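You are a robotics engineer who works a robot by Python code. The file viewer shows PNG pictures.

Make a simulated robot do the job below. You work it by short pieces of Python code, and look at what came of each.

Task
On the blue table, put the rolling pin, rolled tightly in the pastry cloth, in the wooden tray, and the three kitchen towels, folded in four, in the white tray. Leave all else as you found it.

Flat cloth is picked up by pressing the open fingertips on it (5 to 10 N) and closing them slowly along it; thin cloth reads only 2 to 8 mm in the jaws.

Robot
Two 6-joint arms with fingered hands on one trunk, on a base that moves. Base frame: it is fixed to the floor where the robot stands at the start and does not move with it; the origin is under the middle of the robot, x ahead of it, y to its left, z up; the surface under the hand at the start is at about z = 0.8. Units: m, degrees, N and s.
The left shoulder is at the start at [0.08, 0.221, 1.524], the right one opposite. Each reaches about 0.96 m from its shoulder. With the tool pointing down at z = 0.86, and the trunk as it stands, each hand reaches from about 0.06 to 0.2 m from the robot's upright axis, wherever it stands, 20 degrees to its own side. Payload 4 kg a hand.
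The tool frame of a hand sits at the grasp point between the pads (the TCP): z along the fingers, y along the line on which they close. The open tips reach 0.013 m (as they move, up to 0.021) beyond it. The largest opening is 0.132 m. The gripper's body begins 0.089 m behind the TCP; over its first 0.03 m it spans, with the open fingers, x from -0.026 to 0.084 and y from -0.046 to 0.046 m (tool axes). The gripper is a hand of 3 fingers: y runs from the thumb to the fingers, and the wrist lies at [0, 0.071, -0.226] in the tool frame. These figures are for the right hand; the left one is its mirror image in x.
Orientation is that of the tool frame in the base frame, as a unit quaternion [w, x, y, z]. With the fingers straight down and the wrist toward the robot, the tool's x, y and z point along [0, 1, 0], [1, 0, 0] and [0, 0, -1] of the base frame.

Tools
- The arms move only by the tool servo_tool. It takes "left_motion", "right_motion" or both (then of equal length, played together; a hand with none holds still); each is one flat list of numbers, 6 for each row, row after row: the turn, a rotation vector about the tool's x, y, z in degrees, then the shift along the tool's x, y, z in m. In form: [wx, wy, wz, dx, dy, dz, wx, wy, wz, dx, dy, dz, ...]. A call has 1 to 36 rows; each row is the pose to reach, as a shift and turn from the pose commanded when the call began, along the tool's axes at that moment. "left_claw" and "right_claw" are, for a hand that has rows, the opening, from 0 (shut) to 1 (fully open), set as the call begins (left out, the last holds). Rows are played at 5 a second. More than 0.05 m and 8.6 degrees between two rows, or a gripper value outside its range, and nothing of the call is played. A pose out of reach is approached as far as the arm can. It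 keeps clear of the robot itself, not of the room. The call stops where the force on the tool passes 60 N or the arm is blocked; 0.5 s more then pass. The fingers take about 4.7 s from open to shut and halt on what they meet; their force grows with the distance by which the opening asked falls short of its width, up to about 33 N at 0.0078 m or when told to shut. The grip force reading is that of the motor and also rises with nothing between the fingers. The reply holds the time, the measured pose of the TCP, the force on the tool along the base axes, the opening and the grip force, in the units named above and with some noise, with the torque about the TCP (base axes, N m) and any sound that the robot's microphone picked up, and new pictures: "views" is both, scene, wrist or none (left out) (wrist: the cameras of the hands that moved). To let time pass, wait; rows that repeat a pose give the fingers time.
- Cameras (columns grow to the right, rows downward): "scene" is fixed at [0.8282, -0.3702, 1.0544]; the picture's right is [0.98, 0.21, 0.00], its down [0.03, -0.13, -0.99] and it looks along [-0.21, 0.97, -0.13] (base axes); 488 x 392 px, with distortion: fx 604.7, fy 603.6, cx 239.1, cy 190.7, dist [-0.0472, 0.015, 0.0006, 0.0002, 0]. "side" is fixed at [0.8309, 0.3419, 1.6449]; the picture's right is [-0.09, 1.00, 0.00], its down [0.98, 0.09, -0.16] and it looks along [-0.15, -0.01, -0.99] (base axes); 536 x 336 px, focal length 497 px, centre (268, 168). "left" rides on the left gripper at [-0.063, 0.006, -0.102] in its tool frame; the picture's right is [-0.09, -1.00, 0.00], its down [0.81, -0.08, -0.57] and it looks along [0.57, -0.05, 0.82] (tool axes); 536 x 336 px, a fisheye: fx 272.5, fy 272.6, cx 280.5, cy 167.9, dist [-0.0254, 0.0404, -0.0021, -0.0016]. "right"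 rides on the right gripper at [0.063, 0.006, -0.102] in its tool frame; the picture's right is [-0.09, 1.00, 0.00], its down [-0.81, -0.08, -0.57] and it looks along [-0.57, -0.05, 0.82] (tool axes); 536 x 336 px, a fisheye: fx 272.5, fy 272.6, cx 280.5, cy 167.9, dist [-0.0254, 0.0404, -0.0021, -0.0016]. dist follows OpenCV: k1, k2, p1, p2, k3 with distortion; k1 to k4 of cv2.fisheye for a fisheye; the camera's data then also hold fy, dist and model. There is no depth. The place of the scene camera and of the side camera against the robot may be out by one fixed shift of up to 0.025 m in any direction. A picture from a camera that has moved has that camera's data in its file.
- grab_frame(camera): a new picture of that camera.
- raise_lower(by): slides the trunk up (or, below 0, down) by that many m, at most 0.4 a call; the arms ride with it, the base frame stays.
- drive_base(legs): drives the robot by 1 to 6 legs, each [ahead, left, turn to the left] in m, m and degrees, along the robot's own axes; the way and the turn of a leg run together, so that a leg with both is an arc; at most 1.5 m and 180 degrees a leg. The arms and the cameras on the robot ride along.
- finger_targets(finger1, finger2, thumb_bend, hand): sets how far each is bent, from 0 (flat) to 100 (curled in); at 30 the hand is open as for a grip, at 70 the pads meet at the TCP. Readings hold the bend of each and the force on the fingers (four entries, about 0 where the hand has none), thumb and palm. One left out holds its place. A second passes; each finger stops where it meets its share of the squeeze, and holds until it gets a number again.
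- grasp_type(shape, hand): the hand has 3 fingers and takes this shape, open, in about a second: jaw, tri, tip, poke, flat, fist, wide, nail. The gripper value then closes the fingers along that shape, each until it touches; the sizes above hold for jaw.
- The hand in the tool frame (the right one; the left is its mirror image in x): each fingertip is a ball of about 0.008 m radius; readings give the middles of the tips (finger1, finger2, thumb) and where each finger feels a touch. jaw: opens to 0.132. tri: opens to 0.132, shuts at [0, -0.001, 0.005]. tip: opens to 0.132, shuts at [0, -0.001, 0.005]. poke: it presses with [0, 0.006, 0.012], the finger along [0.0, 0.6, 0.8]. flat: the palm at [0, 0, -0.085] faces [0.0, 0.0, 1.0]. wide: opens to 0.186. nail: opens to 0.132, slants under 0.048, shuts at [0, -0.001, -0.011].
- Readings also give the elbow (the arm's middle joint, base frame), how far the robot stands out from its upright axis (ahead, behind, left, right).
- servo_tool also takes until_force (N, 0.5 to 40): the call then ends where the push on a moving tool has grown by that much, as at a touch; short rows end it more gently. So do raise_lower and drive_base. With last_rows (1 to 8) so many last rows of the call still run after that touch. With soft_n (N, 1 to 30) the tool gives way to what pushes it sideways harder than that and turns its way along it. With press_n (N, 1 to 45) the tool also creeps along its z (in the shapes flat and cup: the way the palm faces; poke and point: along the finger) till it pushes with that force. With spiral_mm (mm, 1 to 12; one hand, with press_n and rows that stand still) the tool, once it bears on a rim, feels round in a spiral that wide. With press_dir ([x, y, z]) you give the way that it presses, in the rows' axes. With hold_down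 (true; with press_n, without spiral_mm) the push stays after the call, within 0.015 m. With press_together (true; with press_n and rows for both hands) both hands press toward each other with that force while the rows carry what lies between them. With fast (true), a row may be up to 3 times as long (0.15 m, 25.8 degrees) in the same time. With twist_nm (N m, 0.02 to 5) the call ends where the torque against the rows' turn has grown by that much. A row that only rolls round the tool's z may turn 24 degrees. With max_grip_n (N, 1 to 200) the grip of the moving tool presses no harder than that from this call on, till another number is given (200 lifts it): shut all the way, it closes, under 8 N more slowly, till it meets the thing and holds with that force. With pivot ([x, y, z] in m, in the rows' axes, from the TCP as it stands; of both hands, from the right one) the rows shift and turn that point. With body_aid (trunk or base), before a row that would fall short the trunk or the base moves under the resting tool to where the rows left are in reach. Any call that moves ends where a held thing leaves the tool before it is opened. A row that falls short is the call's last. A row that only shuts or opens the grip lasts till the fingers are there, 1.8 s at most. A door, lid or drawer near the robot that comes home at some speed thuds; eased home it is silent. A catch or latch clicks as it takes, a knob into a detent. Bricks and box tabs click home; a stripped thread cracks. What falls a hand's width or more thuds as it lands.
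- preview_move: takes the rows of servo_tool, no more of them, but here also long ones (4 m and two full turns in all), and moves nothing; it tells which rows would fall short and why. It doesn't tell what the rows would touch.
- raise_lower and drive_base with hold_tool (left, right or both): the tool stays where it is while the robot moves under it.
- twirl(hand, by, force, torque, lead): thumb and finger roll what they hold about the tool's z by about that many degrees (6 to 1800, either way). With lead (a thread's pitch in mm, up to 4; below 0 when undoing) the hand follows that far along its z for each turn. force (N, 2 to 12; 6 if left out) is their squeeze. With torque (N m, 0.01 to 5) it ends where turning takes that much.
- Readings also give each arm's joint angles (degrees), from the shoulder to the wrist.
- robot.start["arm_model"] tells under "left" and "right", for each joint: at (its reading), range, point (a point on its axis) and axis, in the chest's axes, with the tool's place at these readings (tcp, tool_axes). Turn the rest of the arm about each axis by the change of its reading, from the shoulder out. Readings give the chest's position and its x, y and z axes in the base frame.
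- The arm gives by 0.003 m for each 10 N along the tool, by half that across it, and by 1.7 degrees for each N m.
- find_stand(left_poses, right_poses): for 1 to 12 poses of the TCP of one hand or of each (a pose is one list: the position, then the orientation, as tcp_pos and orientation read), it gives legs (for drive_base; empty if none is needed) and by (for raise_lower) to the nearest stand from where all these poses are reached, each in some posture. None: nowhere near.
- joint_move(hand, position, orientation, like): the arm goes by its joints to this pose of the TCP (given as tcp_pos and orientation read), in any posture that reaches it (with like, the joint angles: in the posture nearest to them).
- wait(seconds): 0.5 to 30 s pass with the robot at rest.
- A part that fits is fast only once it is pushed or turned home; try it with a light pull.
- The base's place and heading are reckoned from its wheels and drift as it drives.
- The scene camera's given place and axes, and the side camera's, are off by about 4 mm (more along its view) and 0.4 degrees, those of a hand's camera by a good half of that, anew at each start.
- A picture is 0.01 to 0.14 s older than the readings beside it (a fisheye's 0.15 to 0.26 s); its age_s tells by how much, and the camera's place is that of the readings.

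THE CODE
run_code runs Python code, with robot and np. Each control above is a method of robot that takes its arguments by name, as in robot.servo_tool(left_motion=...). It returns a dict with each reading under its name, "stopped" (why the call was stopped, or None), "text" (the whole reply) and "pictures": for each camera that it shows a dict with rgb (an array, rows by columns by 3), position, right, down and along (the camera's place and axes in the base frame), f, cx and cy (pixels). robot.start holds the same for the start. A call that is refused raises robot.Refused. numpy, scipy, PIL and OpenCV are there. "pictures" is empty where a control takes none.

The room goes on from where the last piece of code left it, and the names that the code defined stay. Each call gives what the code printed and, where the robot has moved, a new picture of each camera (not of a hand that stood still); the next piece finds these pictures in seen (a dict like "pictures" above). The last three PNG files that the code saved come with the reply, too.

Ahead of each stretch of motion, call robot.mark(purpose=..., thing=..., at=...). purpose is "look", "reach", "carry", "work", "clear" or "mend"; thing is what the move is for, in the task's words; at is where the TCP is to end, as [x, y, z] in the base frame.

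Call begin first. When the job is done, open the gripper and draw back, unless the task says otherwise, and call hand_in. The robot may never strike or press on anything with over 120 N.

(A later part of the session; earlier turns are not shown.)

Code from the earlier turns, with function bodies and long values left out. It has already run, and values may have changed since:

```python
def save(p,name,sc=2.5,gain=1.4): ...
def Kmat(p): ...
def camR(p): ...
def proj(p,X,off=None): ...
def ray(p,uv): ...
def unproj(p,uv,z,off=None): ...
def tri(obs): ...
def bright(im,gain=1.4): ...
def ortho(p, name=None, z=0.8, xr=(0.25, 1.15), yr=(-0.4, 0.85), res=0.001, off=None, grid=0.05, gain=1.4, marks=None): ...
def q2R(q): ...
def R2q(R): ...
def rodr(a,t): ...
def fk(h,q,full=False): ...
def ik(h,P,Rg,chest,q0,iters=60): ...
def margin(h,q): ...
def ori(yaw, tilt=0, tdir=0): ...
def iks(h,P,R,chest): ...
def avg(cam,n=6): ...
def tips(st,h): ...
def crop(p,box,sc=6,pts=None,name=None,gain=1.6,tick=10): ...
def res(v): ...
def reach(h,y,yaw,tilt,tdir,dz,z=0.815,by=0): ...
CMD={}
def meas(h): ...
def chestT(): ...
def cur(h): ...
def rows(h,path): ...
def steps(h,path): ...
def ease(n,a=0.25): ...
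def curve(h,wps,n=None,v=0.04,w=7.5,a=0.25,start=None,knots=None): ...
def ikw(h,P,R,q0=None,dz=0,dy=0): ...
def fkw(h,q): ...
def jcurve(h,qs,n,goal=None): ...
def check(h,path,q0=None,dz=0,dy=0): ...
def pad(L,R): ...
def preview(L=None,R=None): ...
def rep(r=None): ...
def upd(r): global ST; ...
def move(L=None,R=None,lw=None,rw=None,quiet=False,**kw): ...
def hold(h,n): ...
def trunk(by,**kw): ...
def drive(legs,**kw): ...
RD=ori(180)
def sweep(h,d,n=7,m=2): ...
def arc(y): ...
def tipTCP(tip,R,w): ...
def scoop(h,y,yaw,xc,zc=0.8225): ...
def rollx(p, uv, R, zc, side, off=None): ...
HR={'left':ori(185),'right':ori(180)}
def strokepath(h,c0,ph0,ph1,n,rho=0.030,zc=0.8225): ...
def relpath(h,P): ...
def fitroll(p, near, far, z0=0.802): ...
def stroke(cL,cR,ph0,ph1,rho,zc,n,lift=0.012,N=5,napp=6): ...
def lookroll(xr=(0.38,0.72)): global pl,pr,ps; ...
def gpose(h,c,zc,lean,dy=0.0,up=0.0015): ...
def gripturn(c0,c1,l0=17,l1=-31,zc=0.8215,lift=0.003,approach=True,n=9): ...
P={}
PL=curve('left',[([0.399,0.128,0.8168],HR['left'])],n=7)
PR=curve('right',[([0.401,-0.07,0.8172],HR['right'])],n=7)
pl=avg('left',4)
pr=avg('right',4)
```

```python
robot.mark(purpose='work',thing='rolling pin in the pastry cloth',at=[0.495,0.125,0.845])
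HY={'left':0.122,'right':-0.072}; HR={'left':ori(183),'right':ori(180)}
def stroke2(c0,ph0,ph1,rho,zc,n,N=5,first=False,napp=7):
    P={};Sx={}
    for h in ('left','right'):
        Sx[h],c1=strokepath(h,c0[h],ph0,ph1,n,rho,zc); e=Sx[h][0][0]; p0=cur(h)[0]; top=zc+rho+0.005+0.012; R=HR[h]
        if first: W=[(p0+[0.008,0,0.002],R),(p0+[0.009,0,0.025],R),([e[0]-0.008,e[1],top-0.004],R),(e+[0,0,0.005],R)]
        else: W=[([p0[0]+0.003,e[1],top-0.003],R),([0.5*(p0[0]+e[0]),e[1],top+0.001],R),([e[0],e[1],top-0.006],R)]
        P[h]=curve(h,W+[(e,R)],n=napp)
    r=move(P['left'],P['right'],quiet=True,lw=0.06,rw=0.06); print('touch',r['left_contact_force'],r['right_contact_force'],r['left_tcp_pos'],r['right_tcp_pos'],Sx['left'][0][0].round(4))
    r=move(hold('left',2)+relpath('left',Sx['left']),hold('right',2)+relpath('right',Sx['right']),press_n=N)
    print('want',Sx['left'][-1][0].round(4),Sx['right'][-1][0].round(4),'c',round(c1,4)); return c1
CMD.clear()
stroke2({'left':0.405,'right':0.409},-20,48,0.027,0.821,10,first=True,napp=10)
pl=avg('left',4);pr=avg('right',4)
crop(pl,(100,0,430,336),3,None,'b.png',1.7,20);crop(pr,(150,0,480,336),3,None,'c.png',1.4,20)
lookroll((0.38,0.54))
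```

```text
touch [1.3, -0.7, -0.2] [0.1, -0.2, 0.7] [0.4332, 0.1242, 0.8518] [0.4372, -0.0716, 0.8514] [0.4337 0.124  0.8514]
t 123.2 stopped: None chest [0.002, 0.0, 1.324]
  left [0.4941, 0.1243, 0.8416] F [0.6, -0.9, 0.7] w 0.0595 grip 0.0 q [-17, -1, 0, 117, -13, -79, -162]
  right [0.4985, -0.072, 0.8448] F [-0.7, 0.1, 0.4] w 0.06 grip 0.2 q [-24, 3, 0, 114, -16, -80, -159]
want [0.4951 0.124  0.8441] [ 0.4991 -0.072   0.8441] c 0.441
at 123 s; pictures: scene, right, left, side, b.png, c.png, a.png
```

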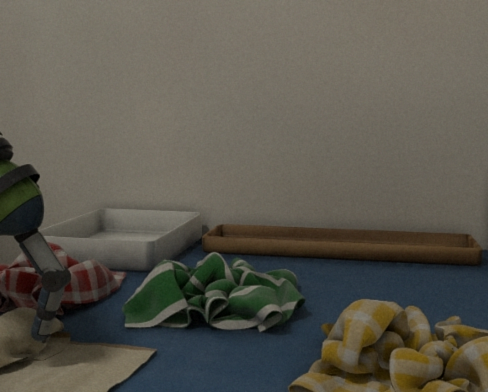

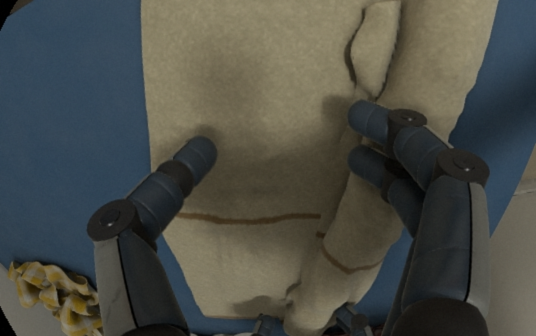

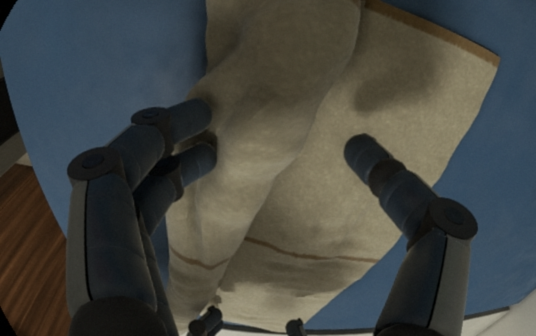

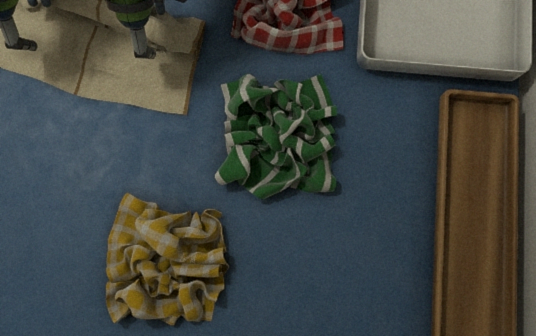

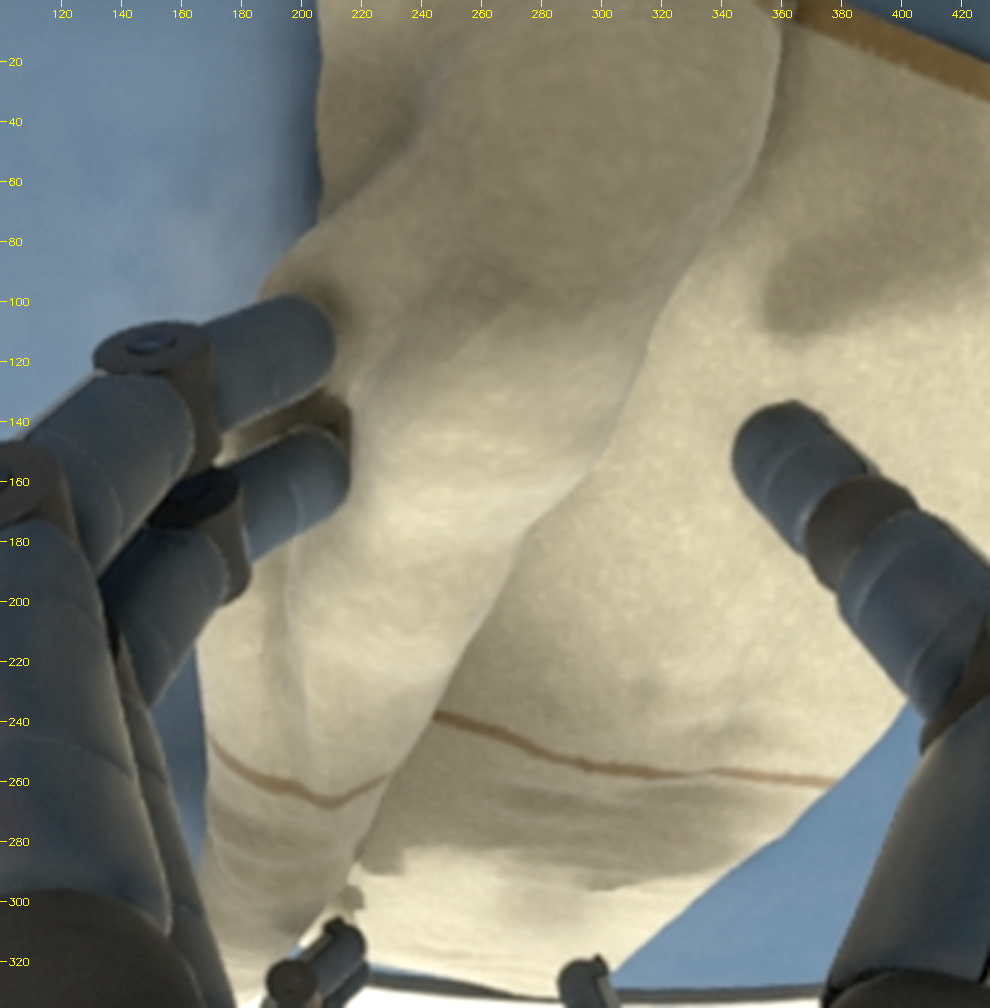

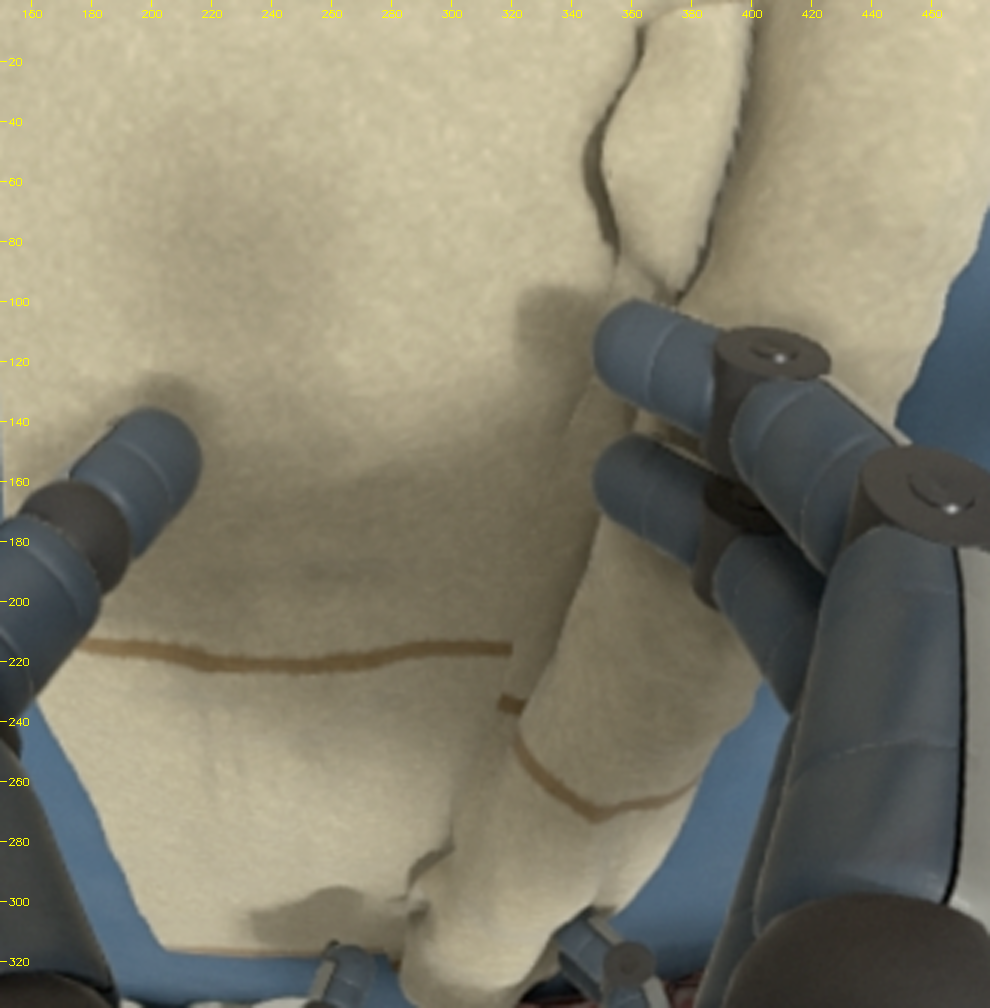

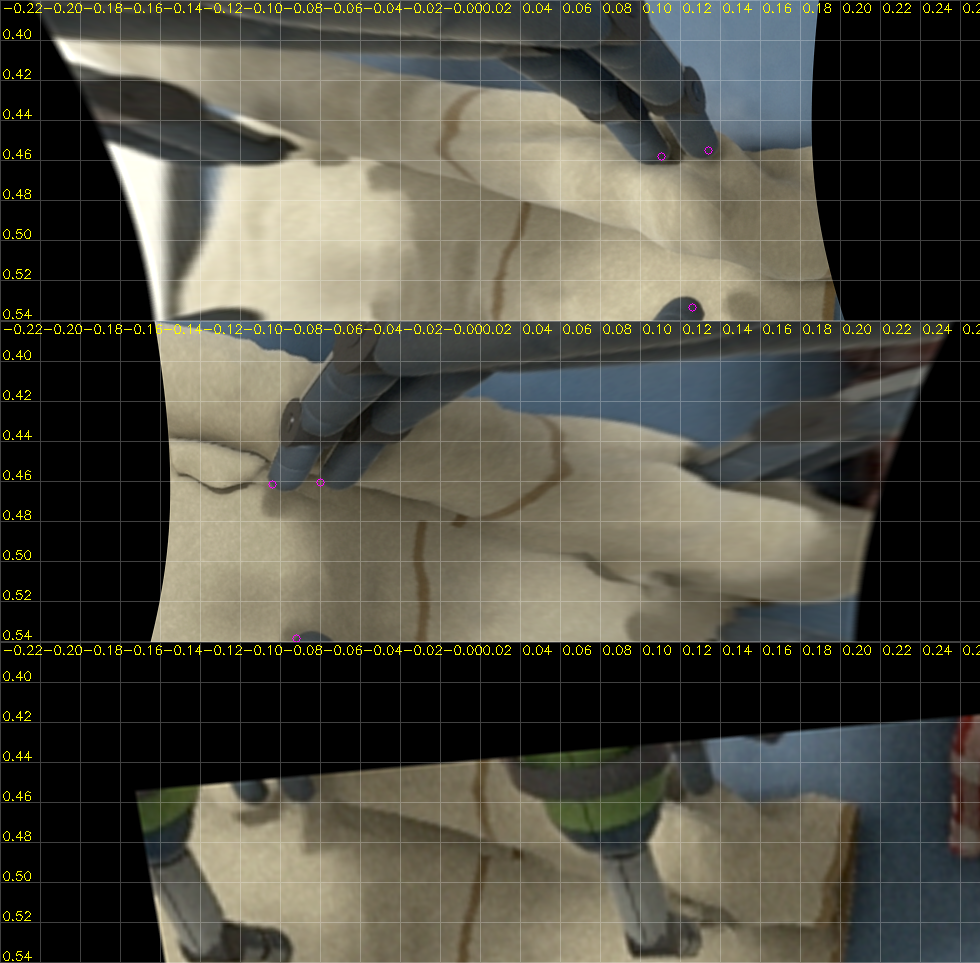

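```python
robot.mark(purpose='mend',thing='rolling pin in the pastry cloth',at=[0.48,0.125,0.8165])
CMD.clear()
PL=curve('left',[(cur('left')[0]+[-0.003,0,0.02],HR['left']),([0.482,0.125,0.878],ori(172))],n=7)
PR=curve('right',[(cur('right')[0]+[0,0,0.025],RD),([0.435,-0.07,0.878],ori(170))],n=7)
print(check('left',PL),check('right',PR))
move(PL,PR,lw=0.09,rw=0.075)
pl=avg('left',4);pr=avg('right',4)
crop(pl,(100,0,430,336),3,None,'b.png',1.7,20);crop(pr,(150,0,480,336),3,None,'c.png',1.4,20)
lookroll((0.36,0.64))
```

```text
err 0.0124 margin 0 q [-14, 0, 0, 123, -4, -83, -172] err 0.0001 margin 12 q [-30, -2, 0, 125, -24, -90, -148]
t 125.2 stopped: None chest [0.002, 0.0, 1.324]
  left [0.4831, 0.1227, 0.8778] F [1.5, -1.1, -0.2] w 0.0891 grip 0.0 q [-15, 0, 0, 124, -6, -83, -172]
  right [0.4353, -0.0704, 0.8779] F [0.2, -0.4, 0.7] w 0.0749 grip 0.2 q [-30, -3, 0, 126, -24, -90, -148]
at 125 s; pictures: scene, right, left, side, b.png, c.png, a.png
```

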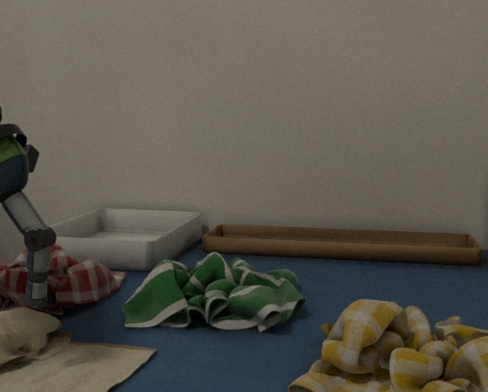

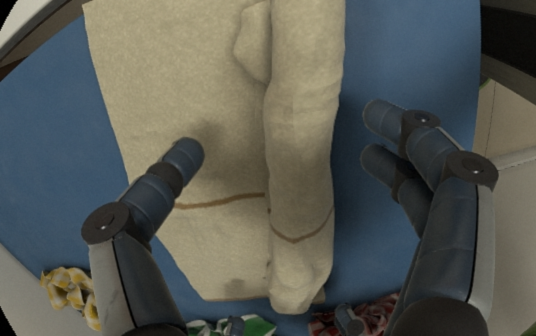

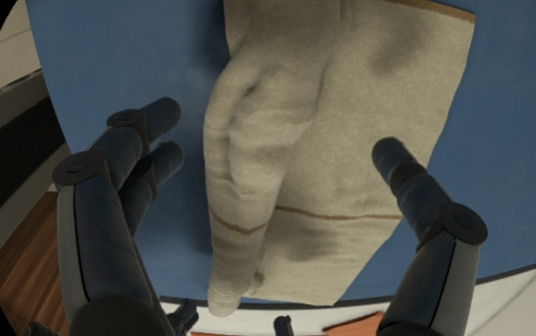

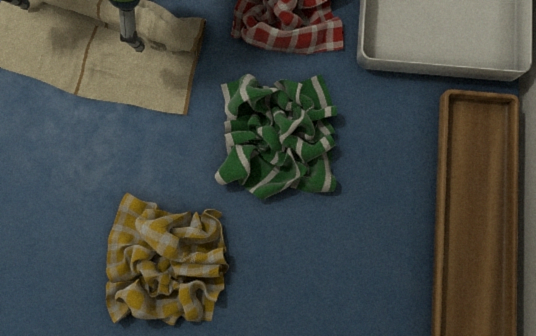

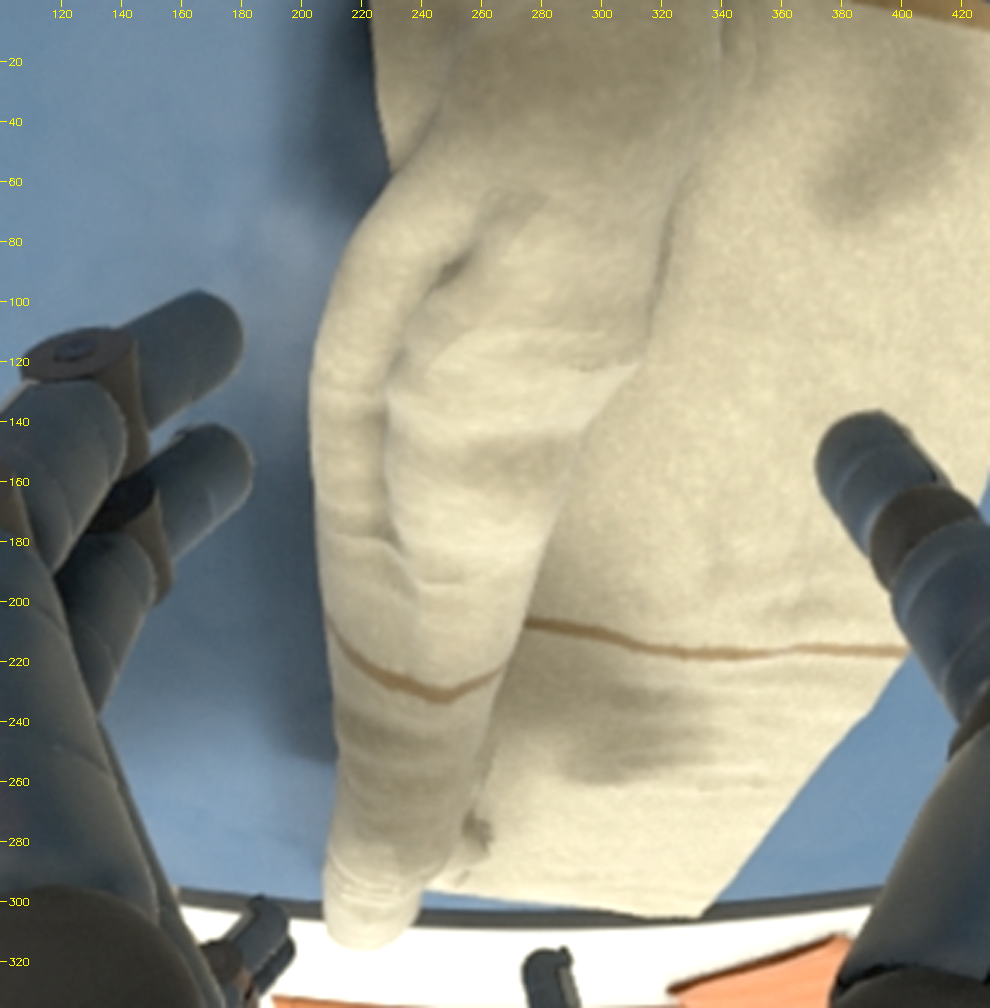

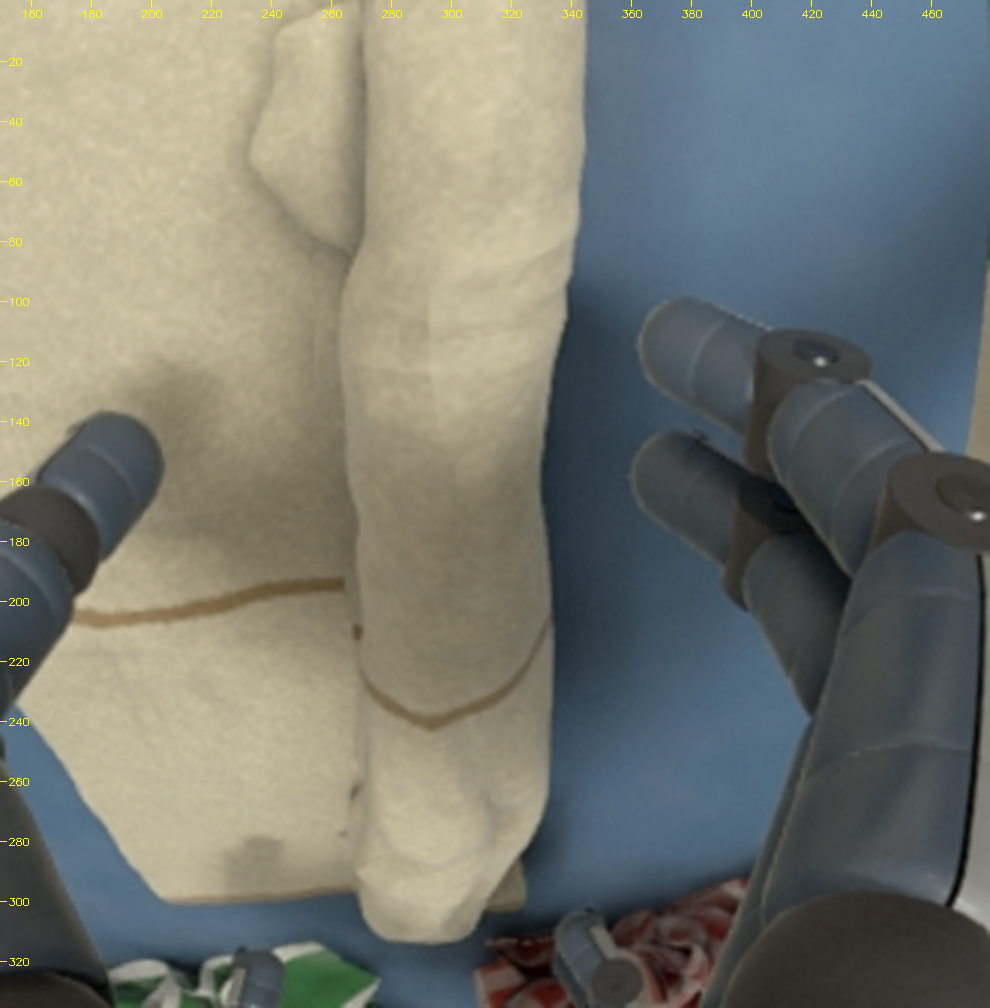

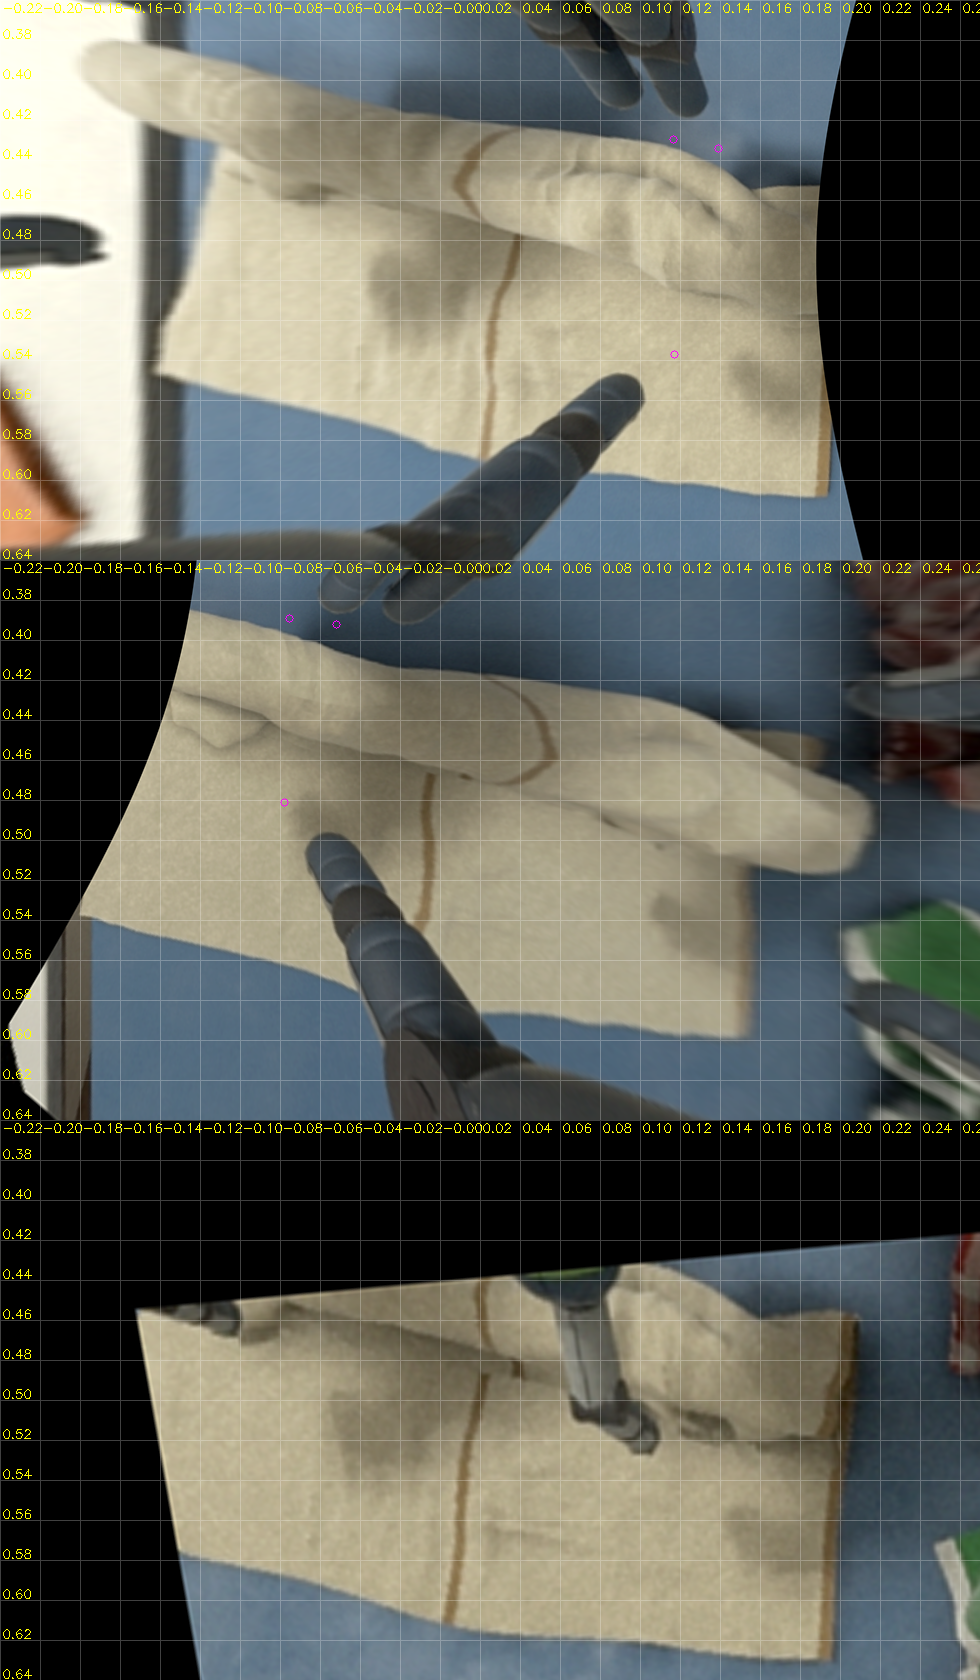

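```python
p,R=meas('left')
camT=dict(pl); camT['position']=R.T@(np.array(pl['position'])-p)
for k in ('right','down','along'): camT[k]=R.T@np.array(pl[k])
def onx(uv,x):
    d=ray(camT,uv); o=camT['position']; return (o+d*((x-o[0])/d[:,0])[:,None]).round(4)
for name,uv in (('shut',[(233,113),(167,155)]),('0.026',[(185,112),(117,155)]),('0.06',[(149,114),(91,159)]),('0.089',[(124,117),(72,164)]),('0.132',[(102,120),(79,163)])):
    for x in (-0.0205,-0.022):
        J=onx(uv,x); d=J[0]-J[1]; print(name,x,J.tolist(),'mid link',np.hypot(d[1],d[2]).round(4),'slant',np.degrees(np.arctan2(-d[1],d[2])).round(1))
for lean in (40,50):
  for x in (0.40,0.5,0.65):
    print(lean,x,check('left',[(np.array([x,0.12,0.86]),ori(180,lean,0))]),check('right',[(np.array([x,-0.07,0.86]),ori(180,lean,0))]))
```

```text
shut -0.0205 [[-0.0205, 0.0204, -0.0051], [-0.0205, 0.0358, -0.0375]] mid link 0.0359 slant 25.4
shut -0.022 [[-0.022, 0.0199, -0.0084], [-0.022, 0.0347, -0.0397]] mid link 0.0346 slant 25.3
0.026 -0.0205 [[-0.0205, 0.0397, -0.0064], [-0.0205, 0.0526, -0.0394]] mid link 0.0354 slant 21.4
0.026 -0.022 [[-0.022, 0.0385, -0.0097], [-0.022, 0.051, -0.0415]] mid link 0.0342 slant 21.5
0.06 -0.0205 [[-0.0205, 0.0544, -0.0094], [-0.0205, 0.0611, -0.0426]] mid link 0.0339 slant 11.4
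0.06 -0.022 [[-0.022, 0.0527, -0.0125], [-0.022, 0.0592, -0.0446]] mid link 0.0328 slant 11.4
0.089 -0.0205 [[-0.0205, 0.0646, -0.0126], [-0.0205, 0.0668, -0.0461]] mid link 0.0336 slant 3.8
0.089 -0.022 [[-0.022, 0.0625, -0.0157], [-0.022, 0.0647, -0.048]] mid link 0.0324 slant 3.9
0.132 -0.0205 [[-0.0205, 0.0738, -0.0157], [-0.0205, 0.0644, -0.0452]] mid link 0.031 slant -17.7
0.132 -0.022 [[-0.022, 0.0715, -0.0187], [-0.022, 0.0623, -0.0472]] mid link 0.0299 slant -17.9
40 0.4 err 0.0000 margin 17 q [-39, -35, 0, 130, -69, -42, -109] err 0.0000 margin 20 q [-51, -29, 0, 127, -71, -54, -108]
40 0.5 err 0.0000 margin 25 q [-24, -21, 0, 122, -50, -32, -130] err 0.0000 margin 28 q [-34, -17, 0, 119, -59, -40, -122]
40 0.65 err 0.0000 margin 26 q [-15, 1, 0, 101, -34, -27, -146] err 0.0000 margin 37 q [-22, 4, 0, 99, -46, -31, -135]
50 0.4 err 0.0000 margin 22 q [-44, -37, 0, 125, -92, -44, -87] err 0.0000 margin 25 q [-55, -31, 0, 122, -89, -55, -91]
50 0.5 err 0.0000 margin 29 q [-26, -24, 0, 118, -82, -26, -99] err 0.0001 margin 32 q [-37, -19, 0, 115, -83, -37, -99]
50 0.65 err 0.0000 margin 48 q [-16, -2, 0, 99, -67, -17, -114] err 0.0001 margin 51 q [-23, 1, 0, 96, -75, -24, -106]
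at 125 s; pictures: none, as the robot has not moved
```

```python
CMD.clear(); HR['left']=ori(178); HR['right']=ori(174)
PL=curve('left',[([0.473,0.125,0.86],ori(177)),([0.472,0.125,0.8168],ori(177))],n=6)
PR=curve('right',[([0.424,-0.07,0.86],ori(171)),([0.423,-0.07,0.8172],ori(171))],n=6)
PL+=curve('left',[([0.376,0.13,0.8168],ori(180))],n=15,start=PL[-1])
PR+=curve('right',[([0.406,-0.07,0.8172],ori(180))],n=15,start=PR[-1])
print(check('left',PL),check('right',PR))
move(PL,PR)
pl=avg('left',4);pr=avg('right',4)
crop(pl,(130,0,460,336),3,None,'b.png',1.9,20);crop(pr,(120,0,450,336),3,None,'c.png',1.4,20)
lookroll((0.36,0.62))
```

```text
err 0.0001 margin 1 q [-21, -19, 0, 130, -14, -73, -159] err 0.0001 margin 21 q [-30, -11, 0, 123, -20, -77, -151]
t 129.9 stopped: None chest [0.001, 0.0, 1.324]
  left [0.3762, 0.1306, 0.8168] F [1.5, -0.9, 0.1] w 0.0895 grip 0.0 q [-22, -20, 0, 130, -14, -73, -159]
  right [0.4057, -0.0697, 0.8172] F [0.4, -0.5, 0.3] w 0.075 grip 0.1 q [-31, -11, 0, 123, -20, -78, -151]
at 130 s; pictures: scene, right, left, side, b.png, c.png, a.png
```

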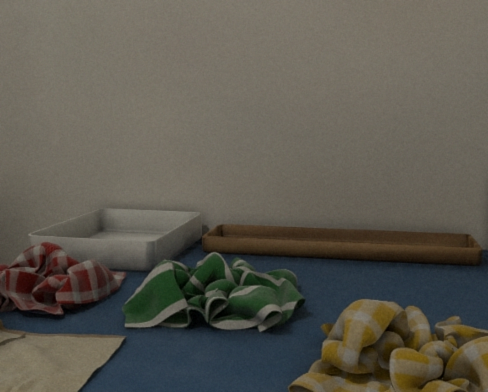

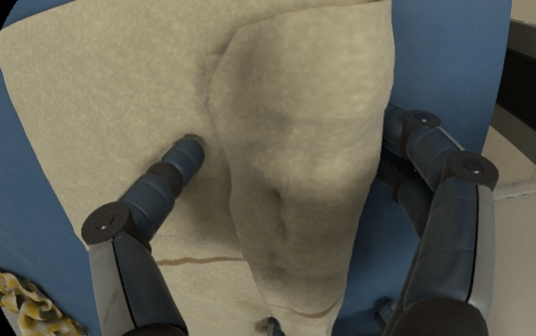

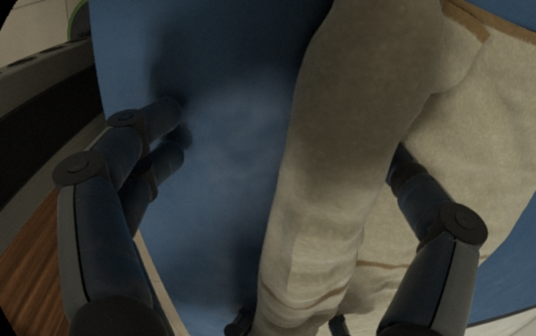

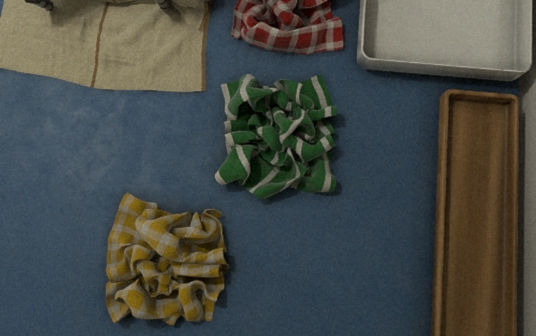

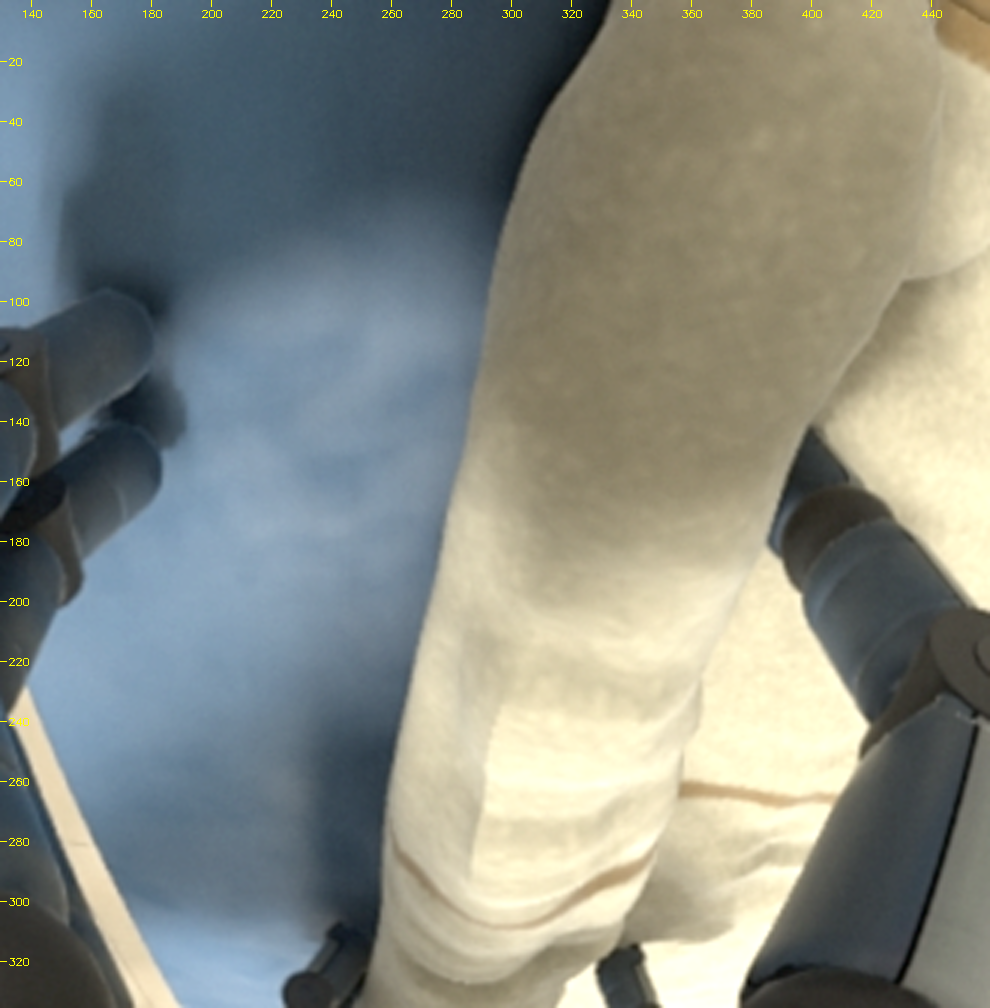

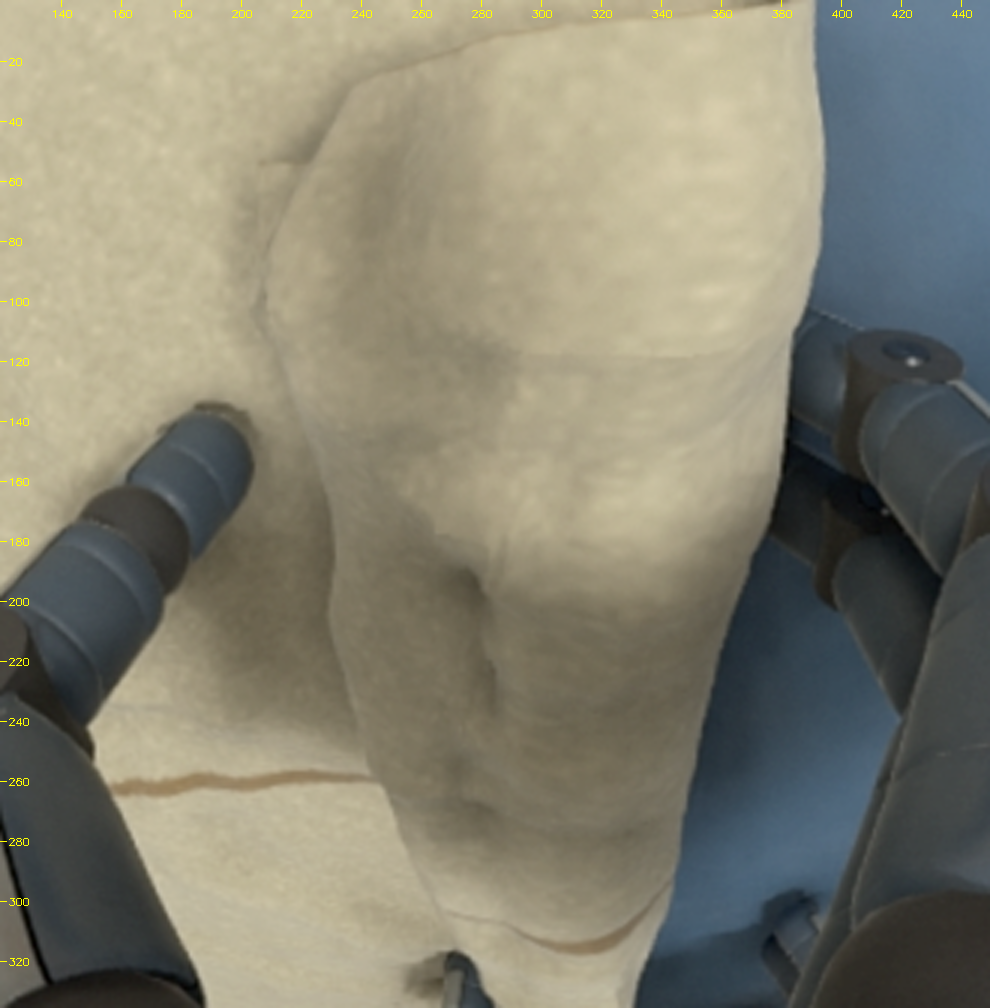

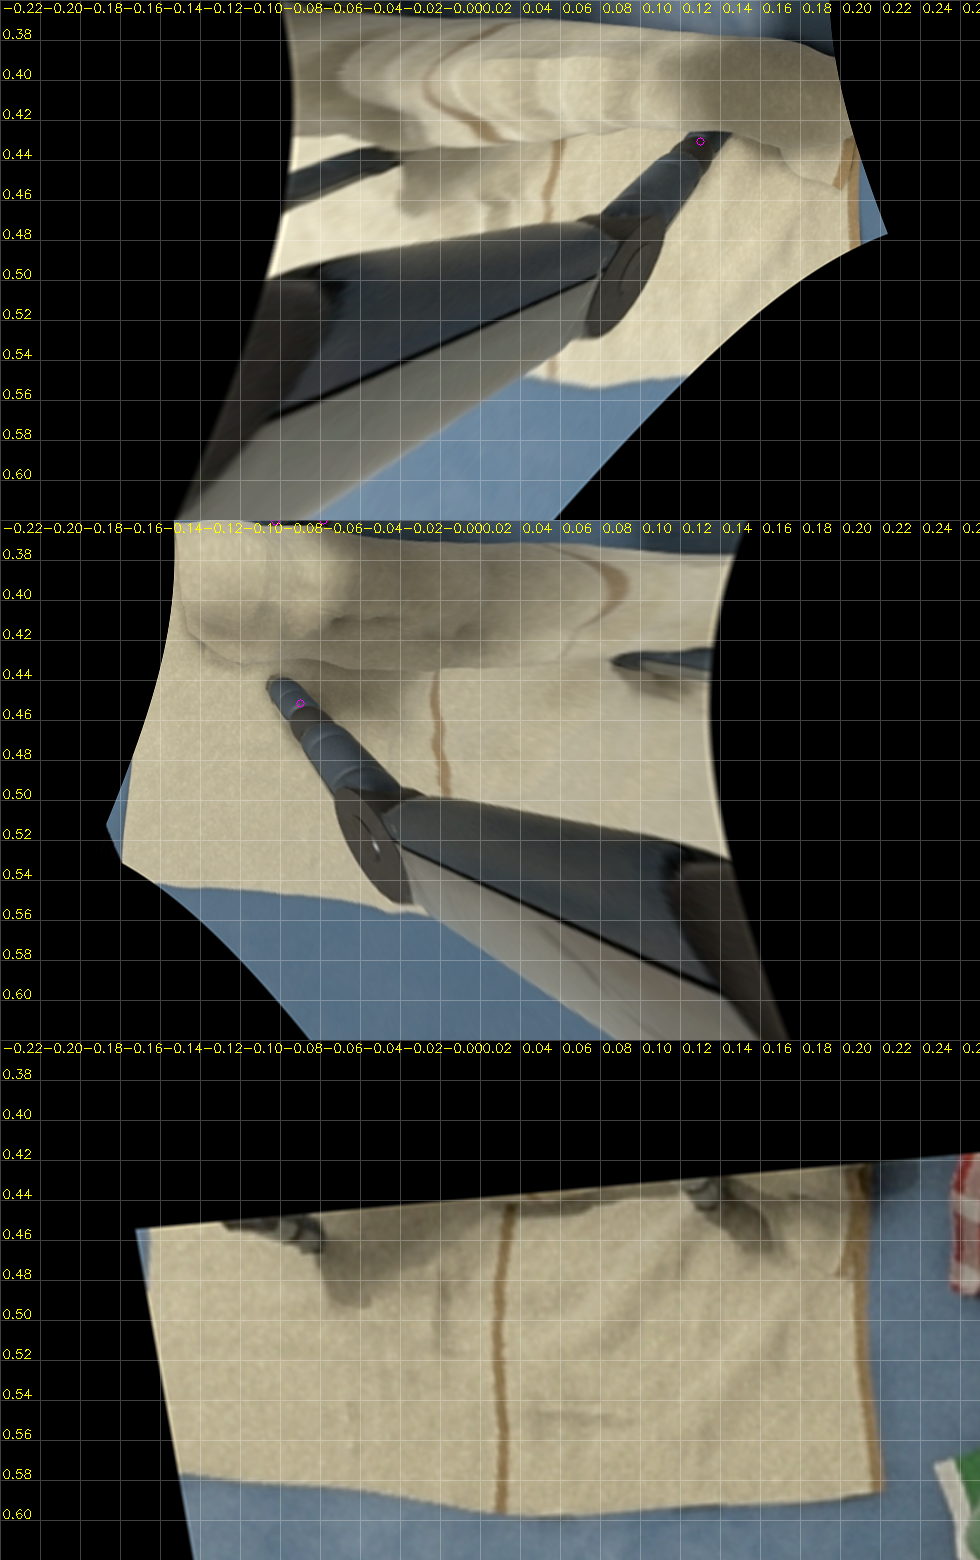

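```python
robot.mark(purpose='work',thing='pastry cloth',at=[0.352,0.118,0.8172])
PR=curve('right',[([0.379,-0.064,0.8175],ori(180))],n=5,a=0); PL=curve('left',[([0.376,0.124,0.8175],ori(180))],n=5,a=0)
PR+=curve('right',[([0.349,-0.06,0.8175],ori(180))],n=9,start=PR[-1]); PL+=curve('left',[([0.349,0.118,0.8175],ori(180))],n=9,start=PL[-1])
print(check('left',PL),check('right',PR))
move(PL,PR,lw=0.084,rw=0.084)
pl=avg('left',4);pr=avg('right',4)
crop(pl,(130,0,460,336),3,None,'b.png',1.9,20);crop(pr,(120,0,450,336),3,None,'c.png',1.4,20)
lookroll((0.32,0.62))
```

```text
err 0.0000 margin 13 q [-27, -23, 0, 132, -18, -74, -154] err 0.0001 margin 19 q [-39, -17, 0, 128, -24, -79, -144]
t 133.5 stopped: None chest [0.001, 0.0, 1.324]
  left [0.3485, 0.1186, 0.8173] F [1.5, -0.9, 0.1] w 0.0834 grip 0.0 q [-27, -23, 0, 133, -18, -74, -154]
  right [0.3485, -0.0593, 0.8179] F [0.5, 0.2, 0.6] w 0.0847 grip 0.1 q [-39, -17, 0, 129, -25, -80, -143]
at 133 s; pictures: scene, right, left, side, b.png, c.png, a.png
```

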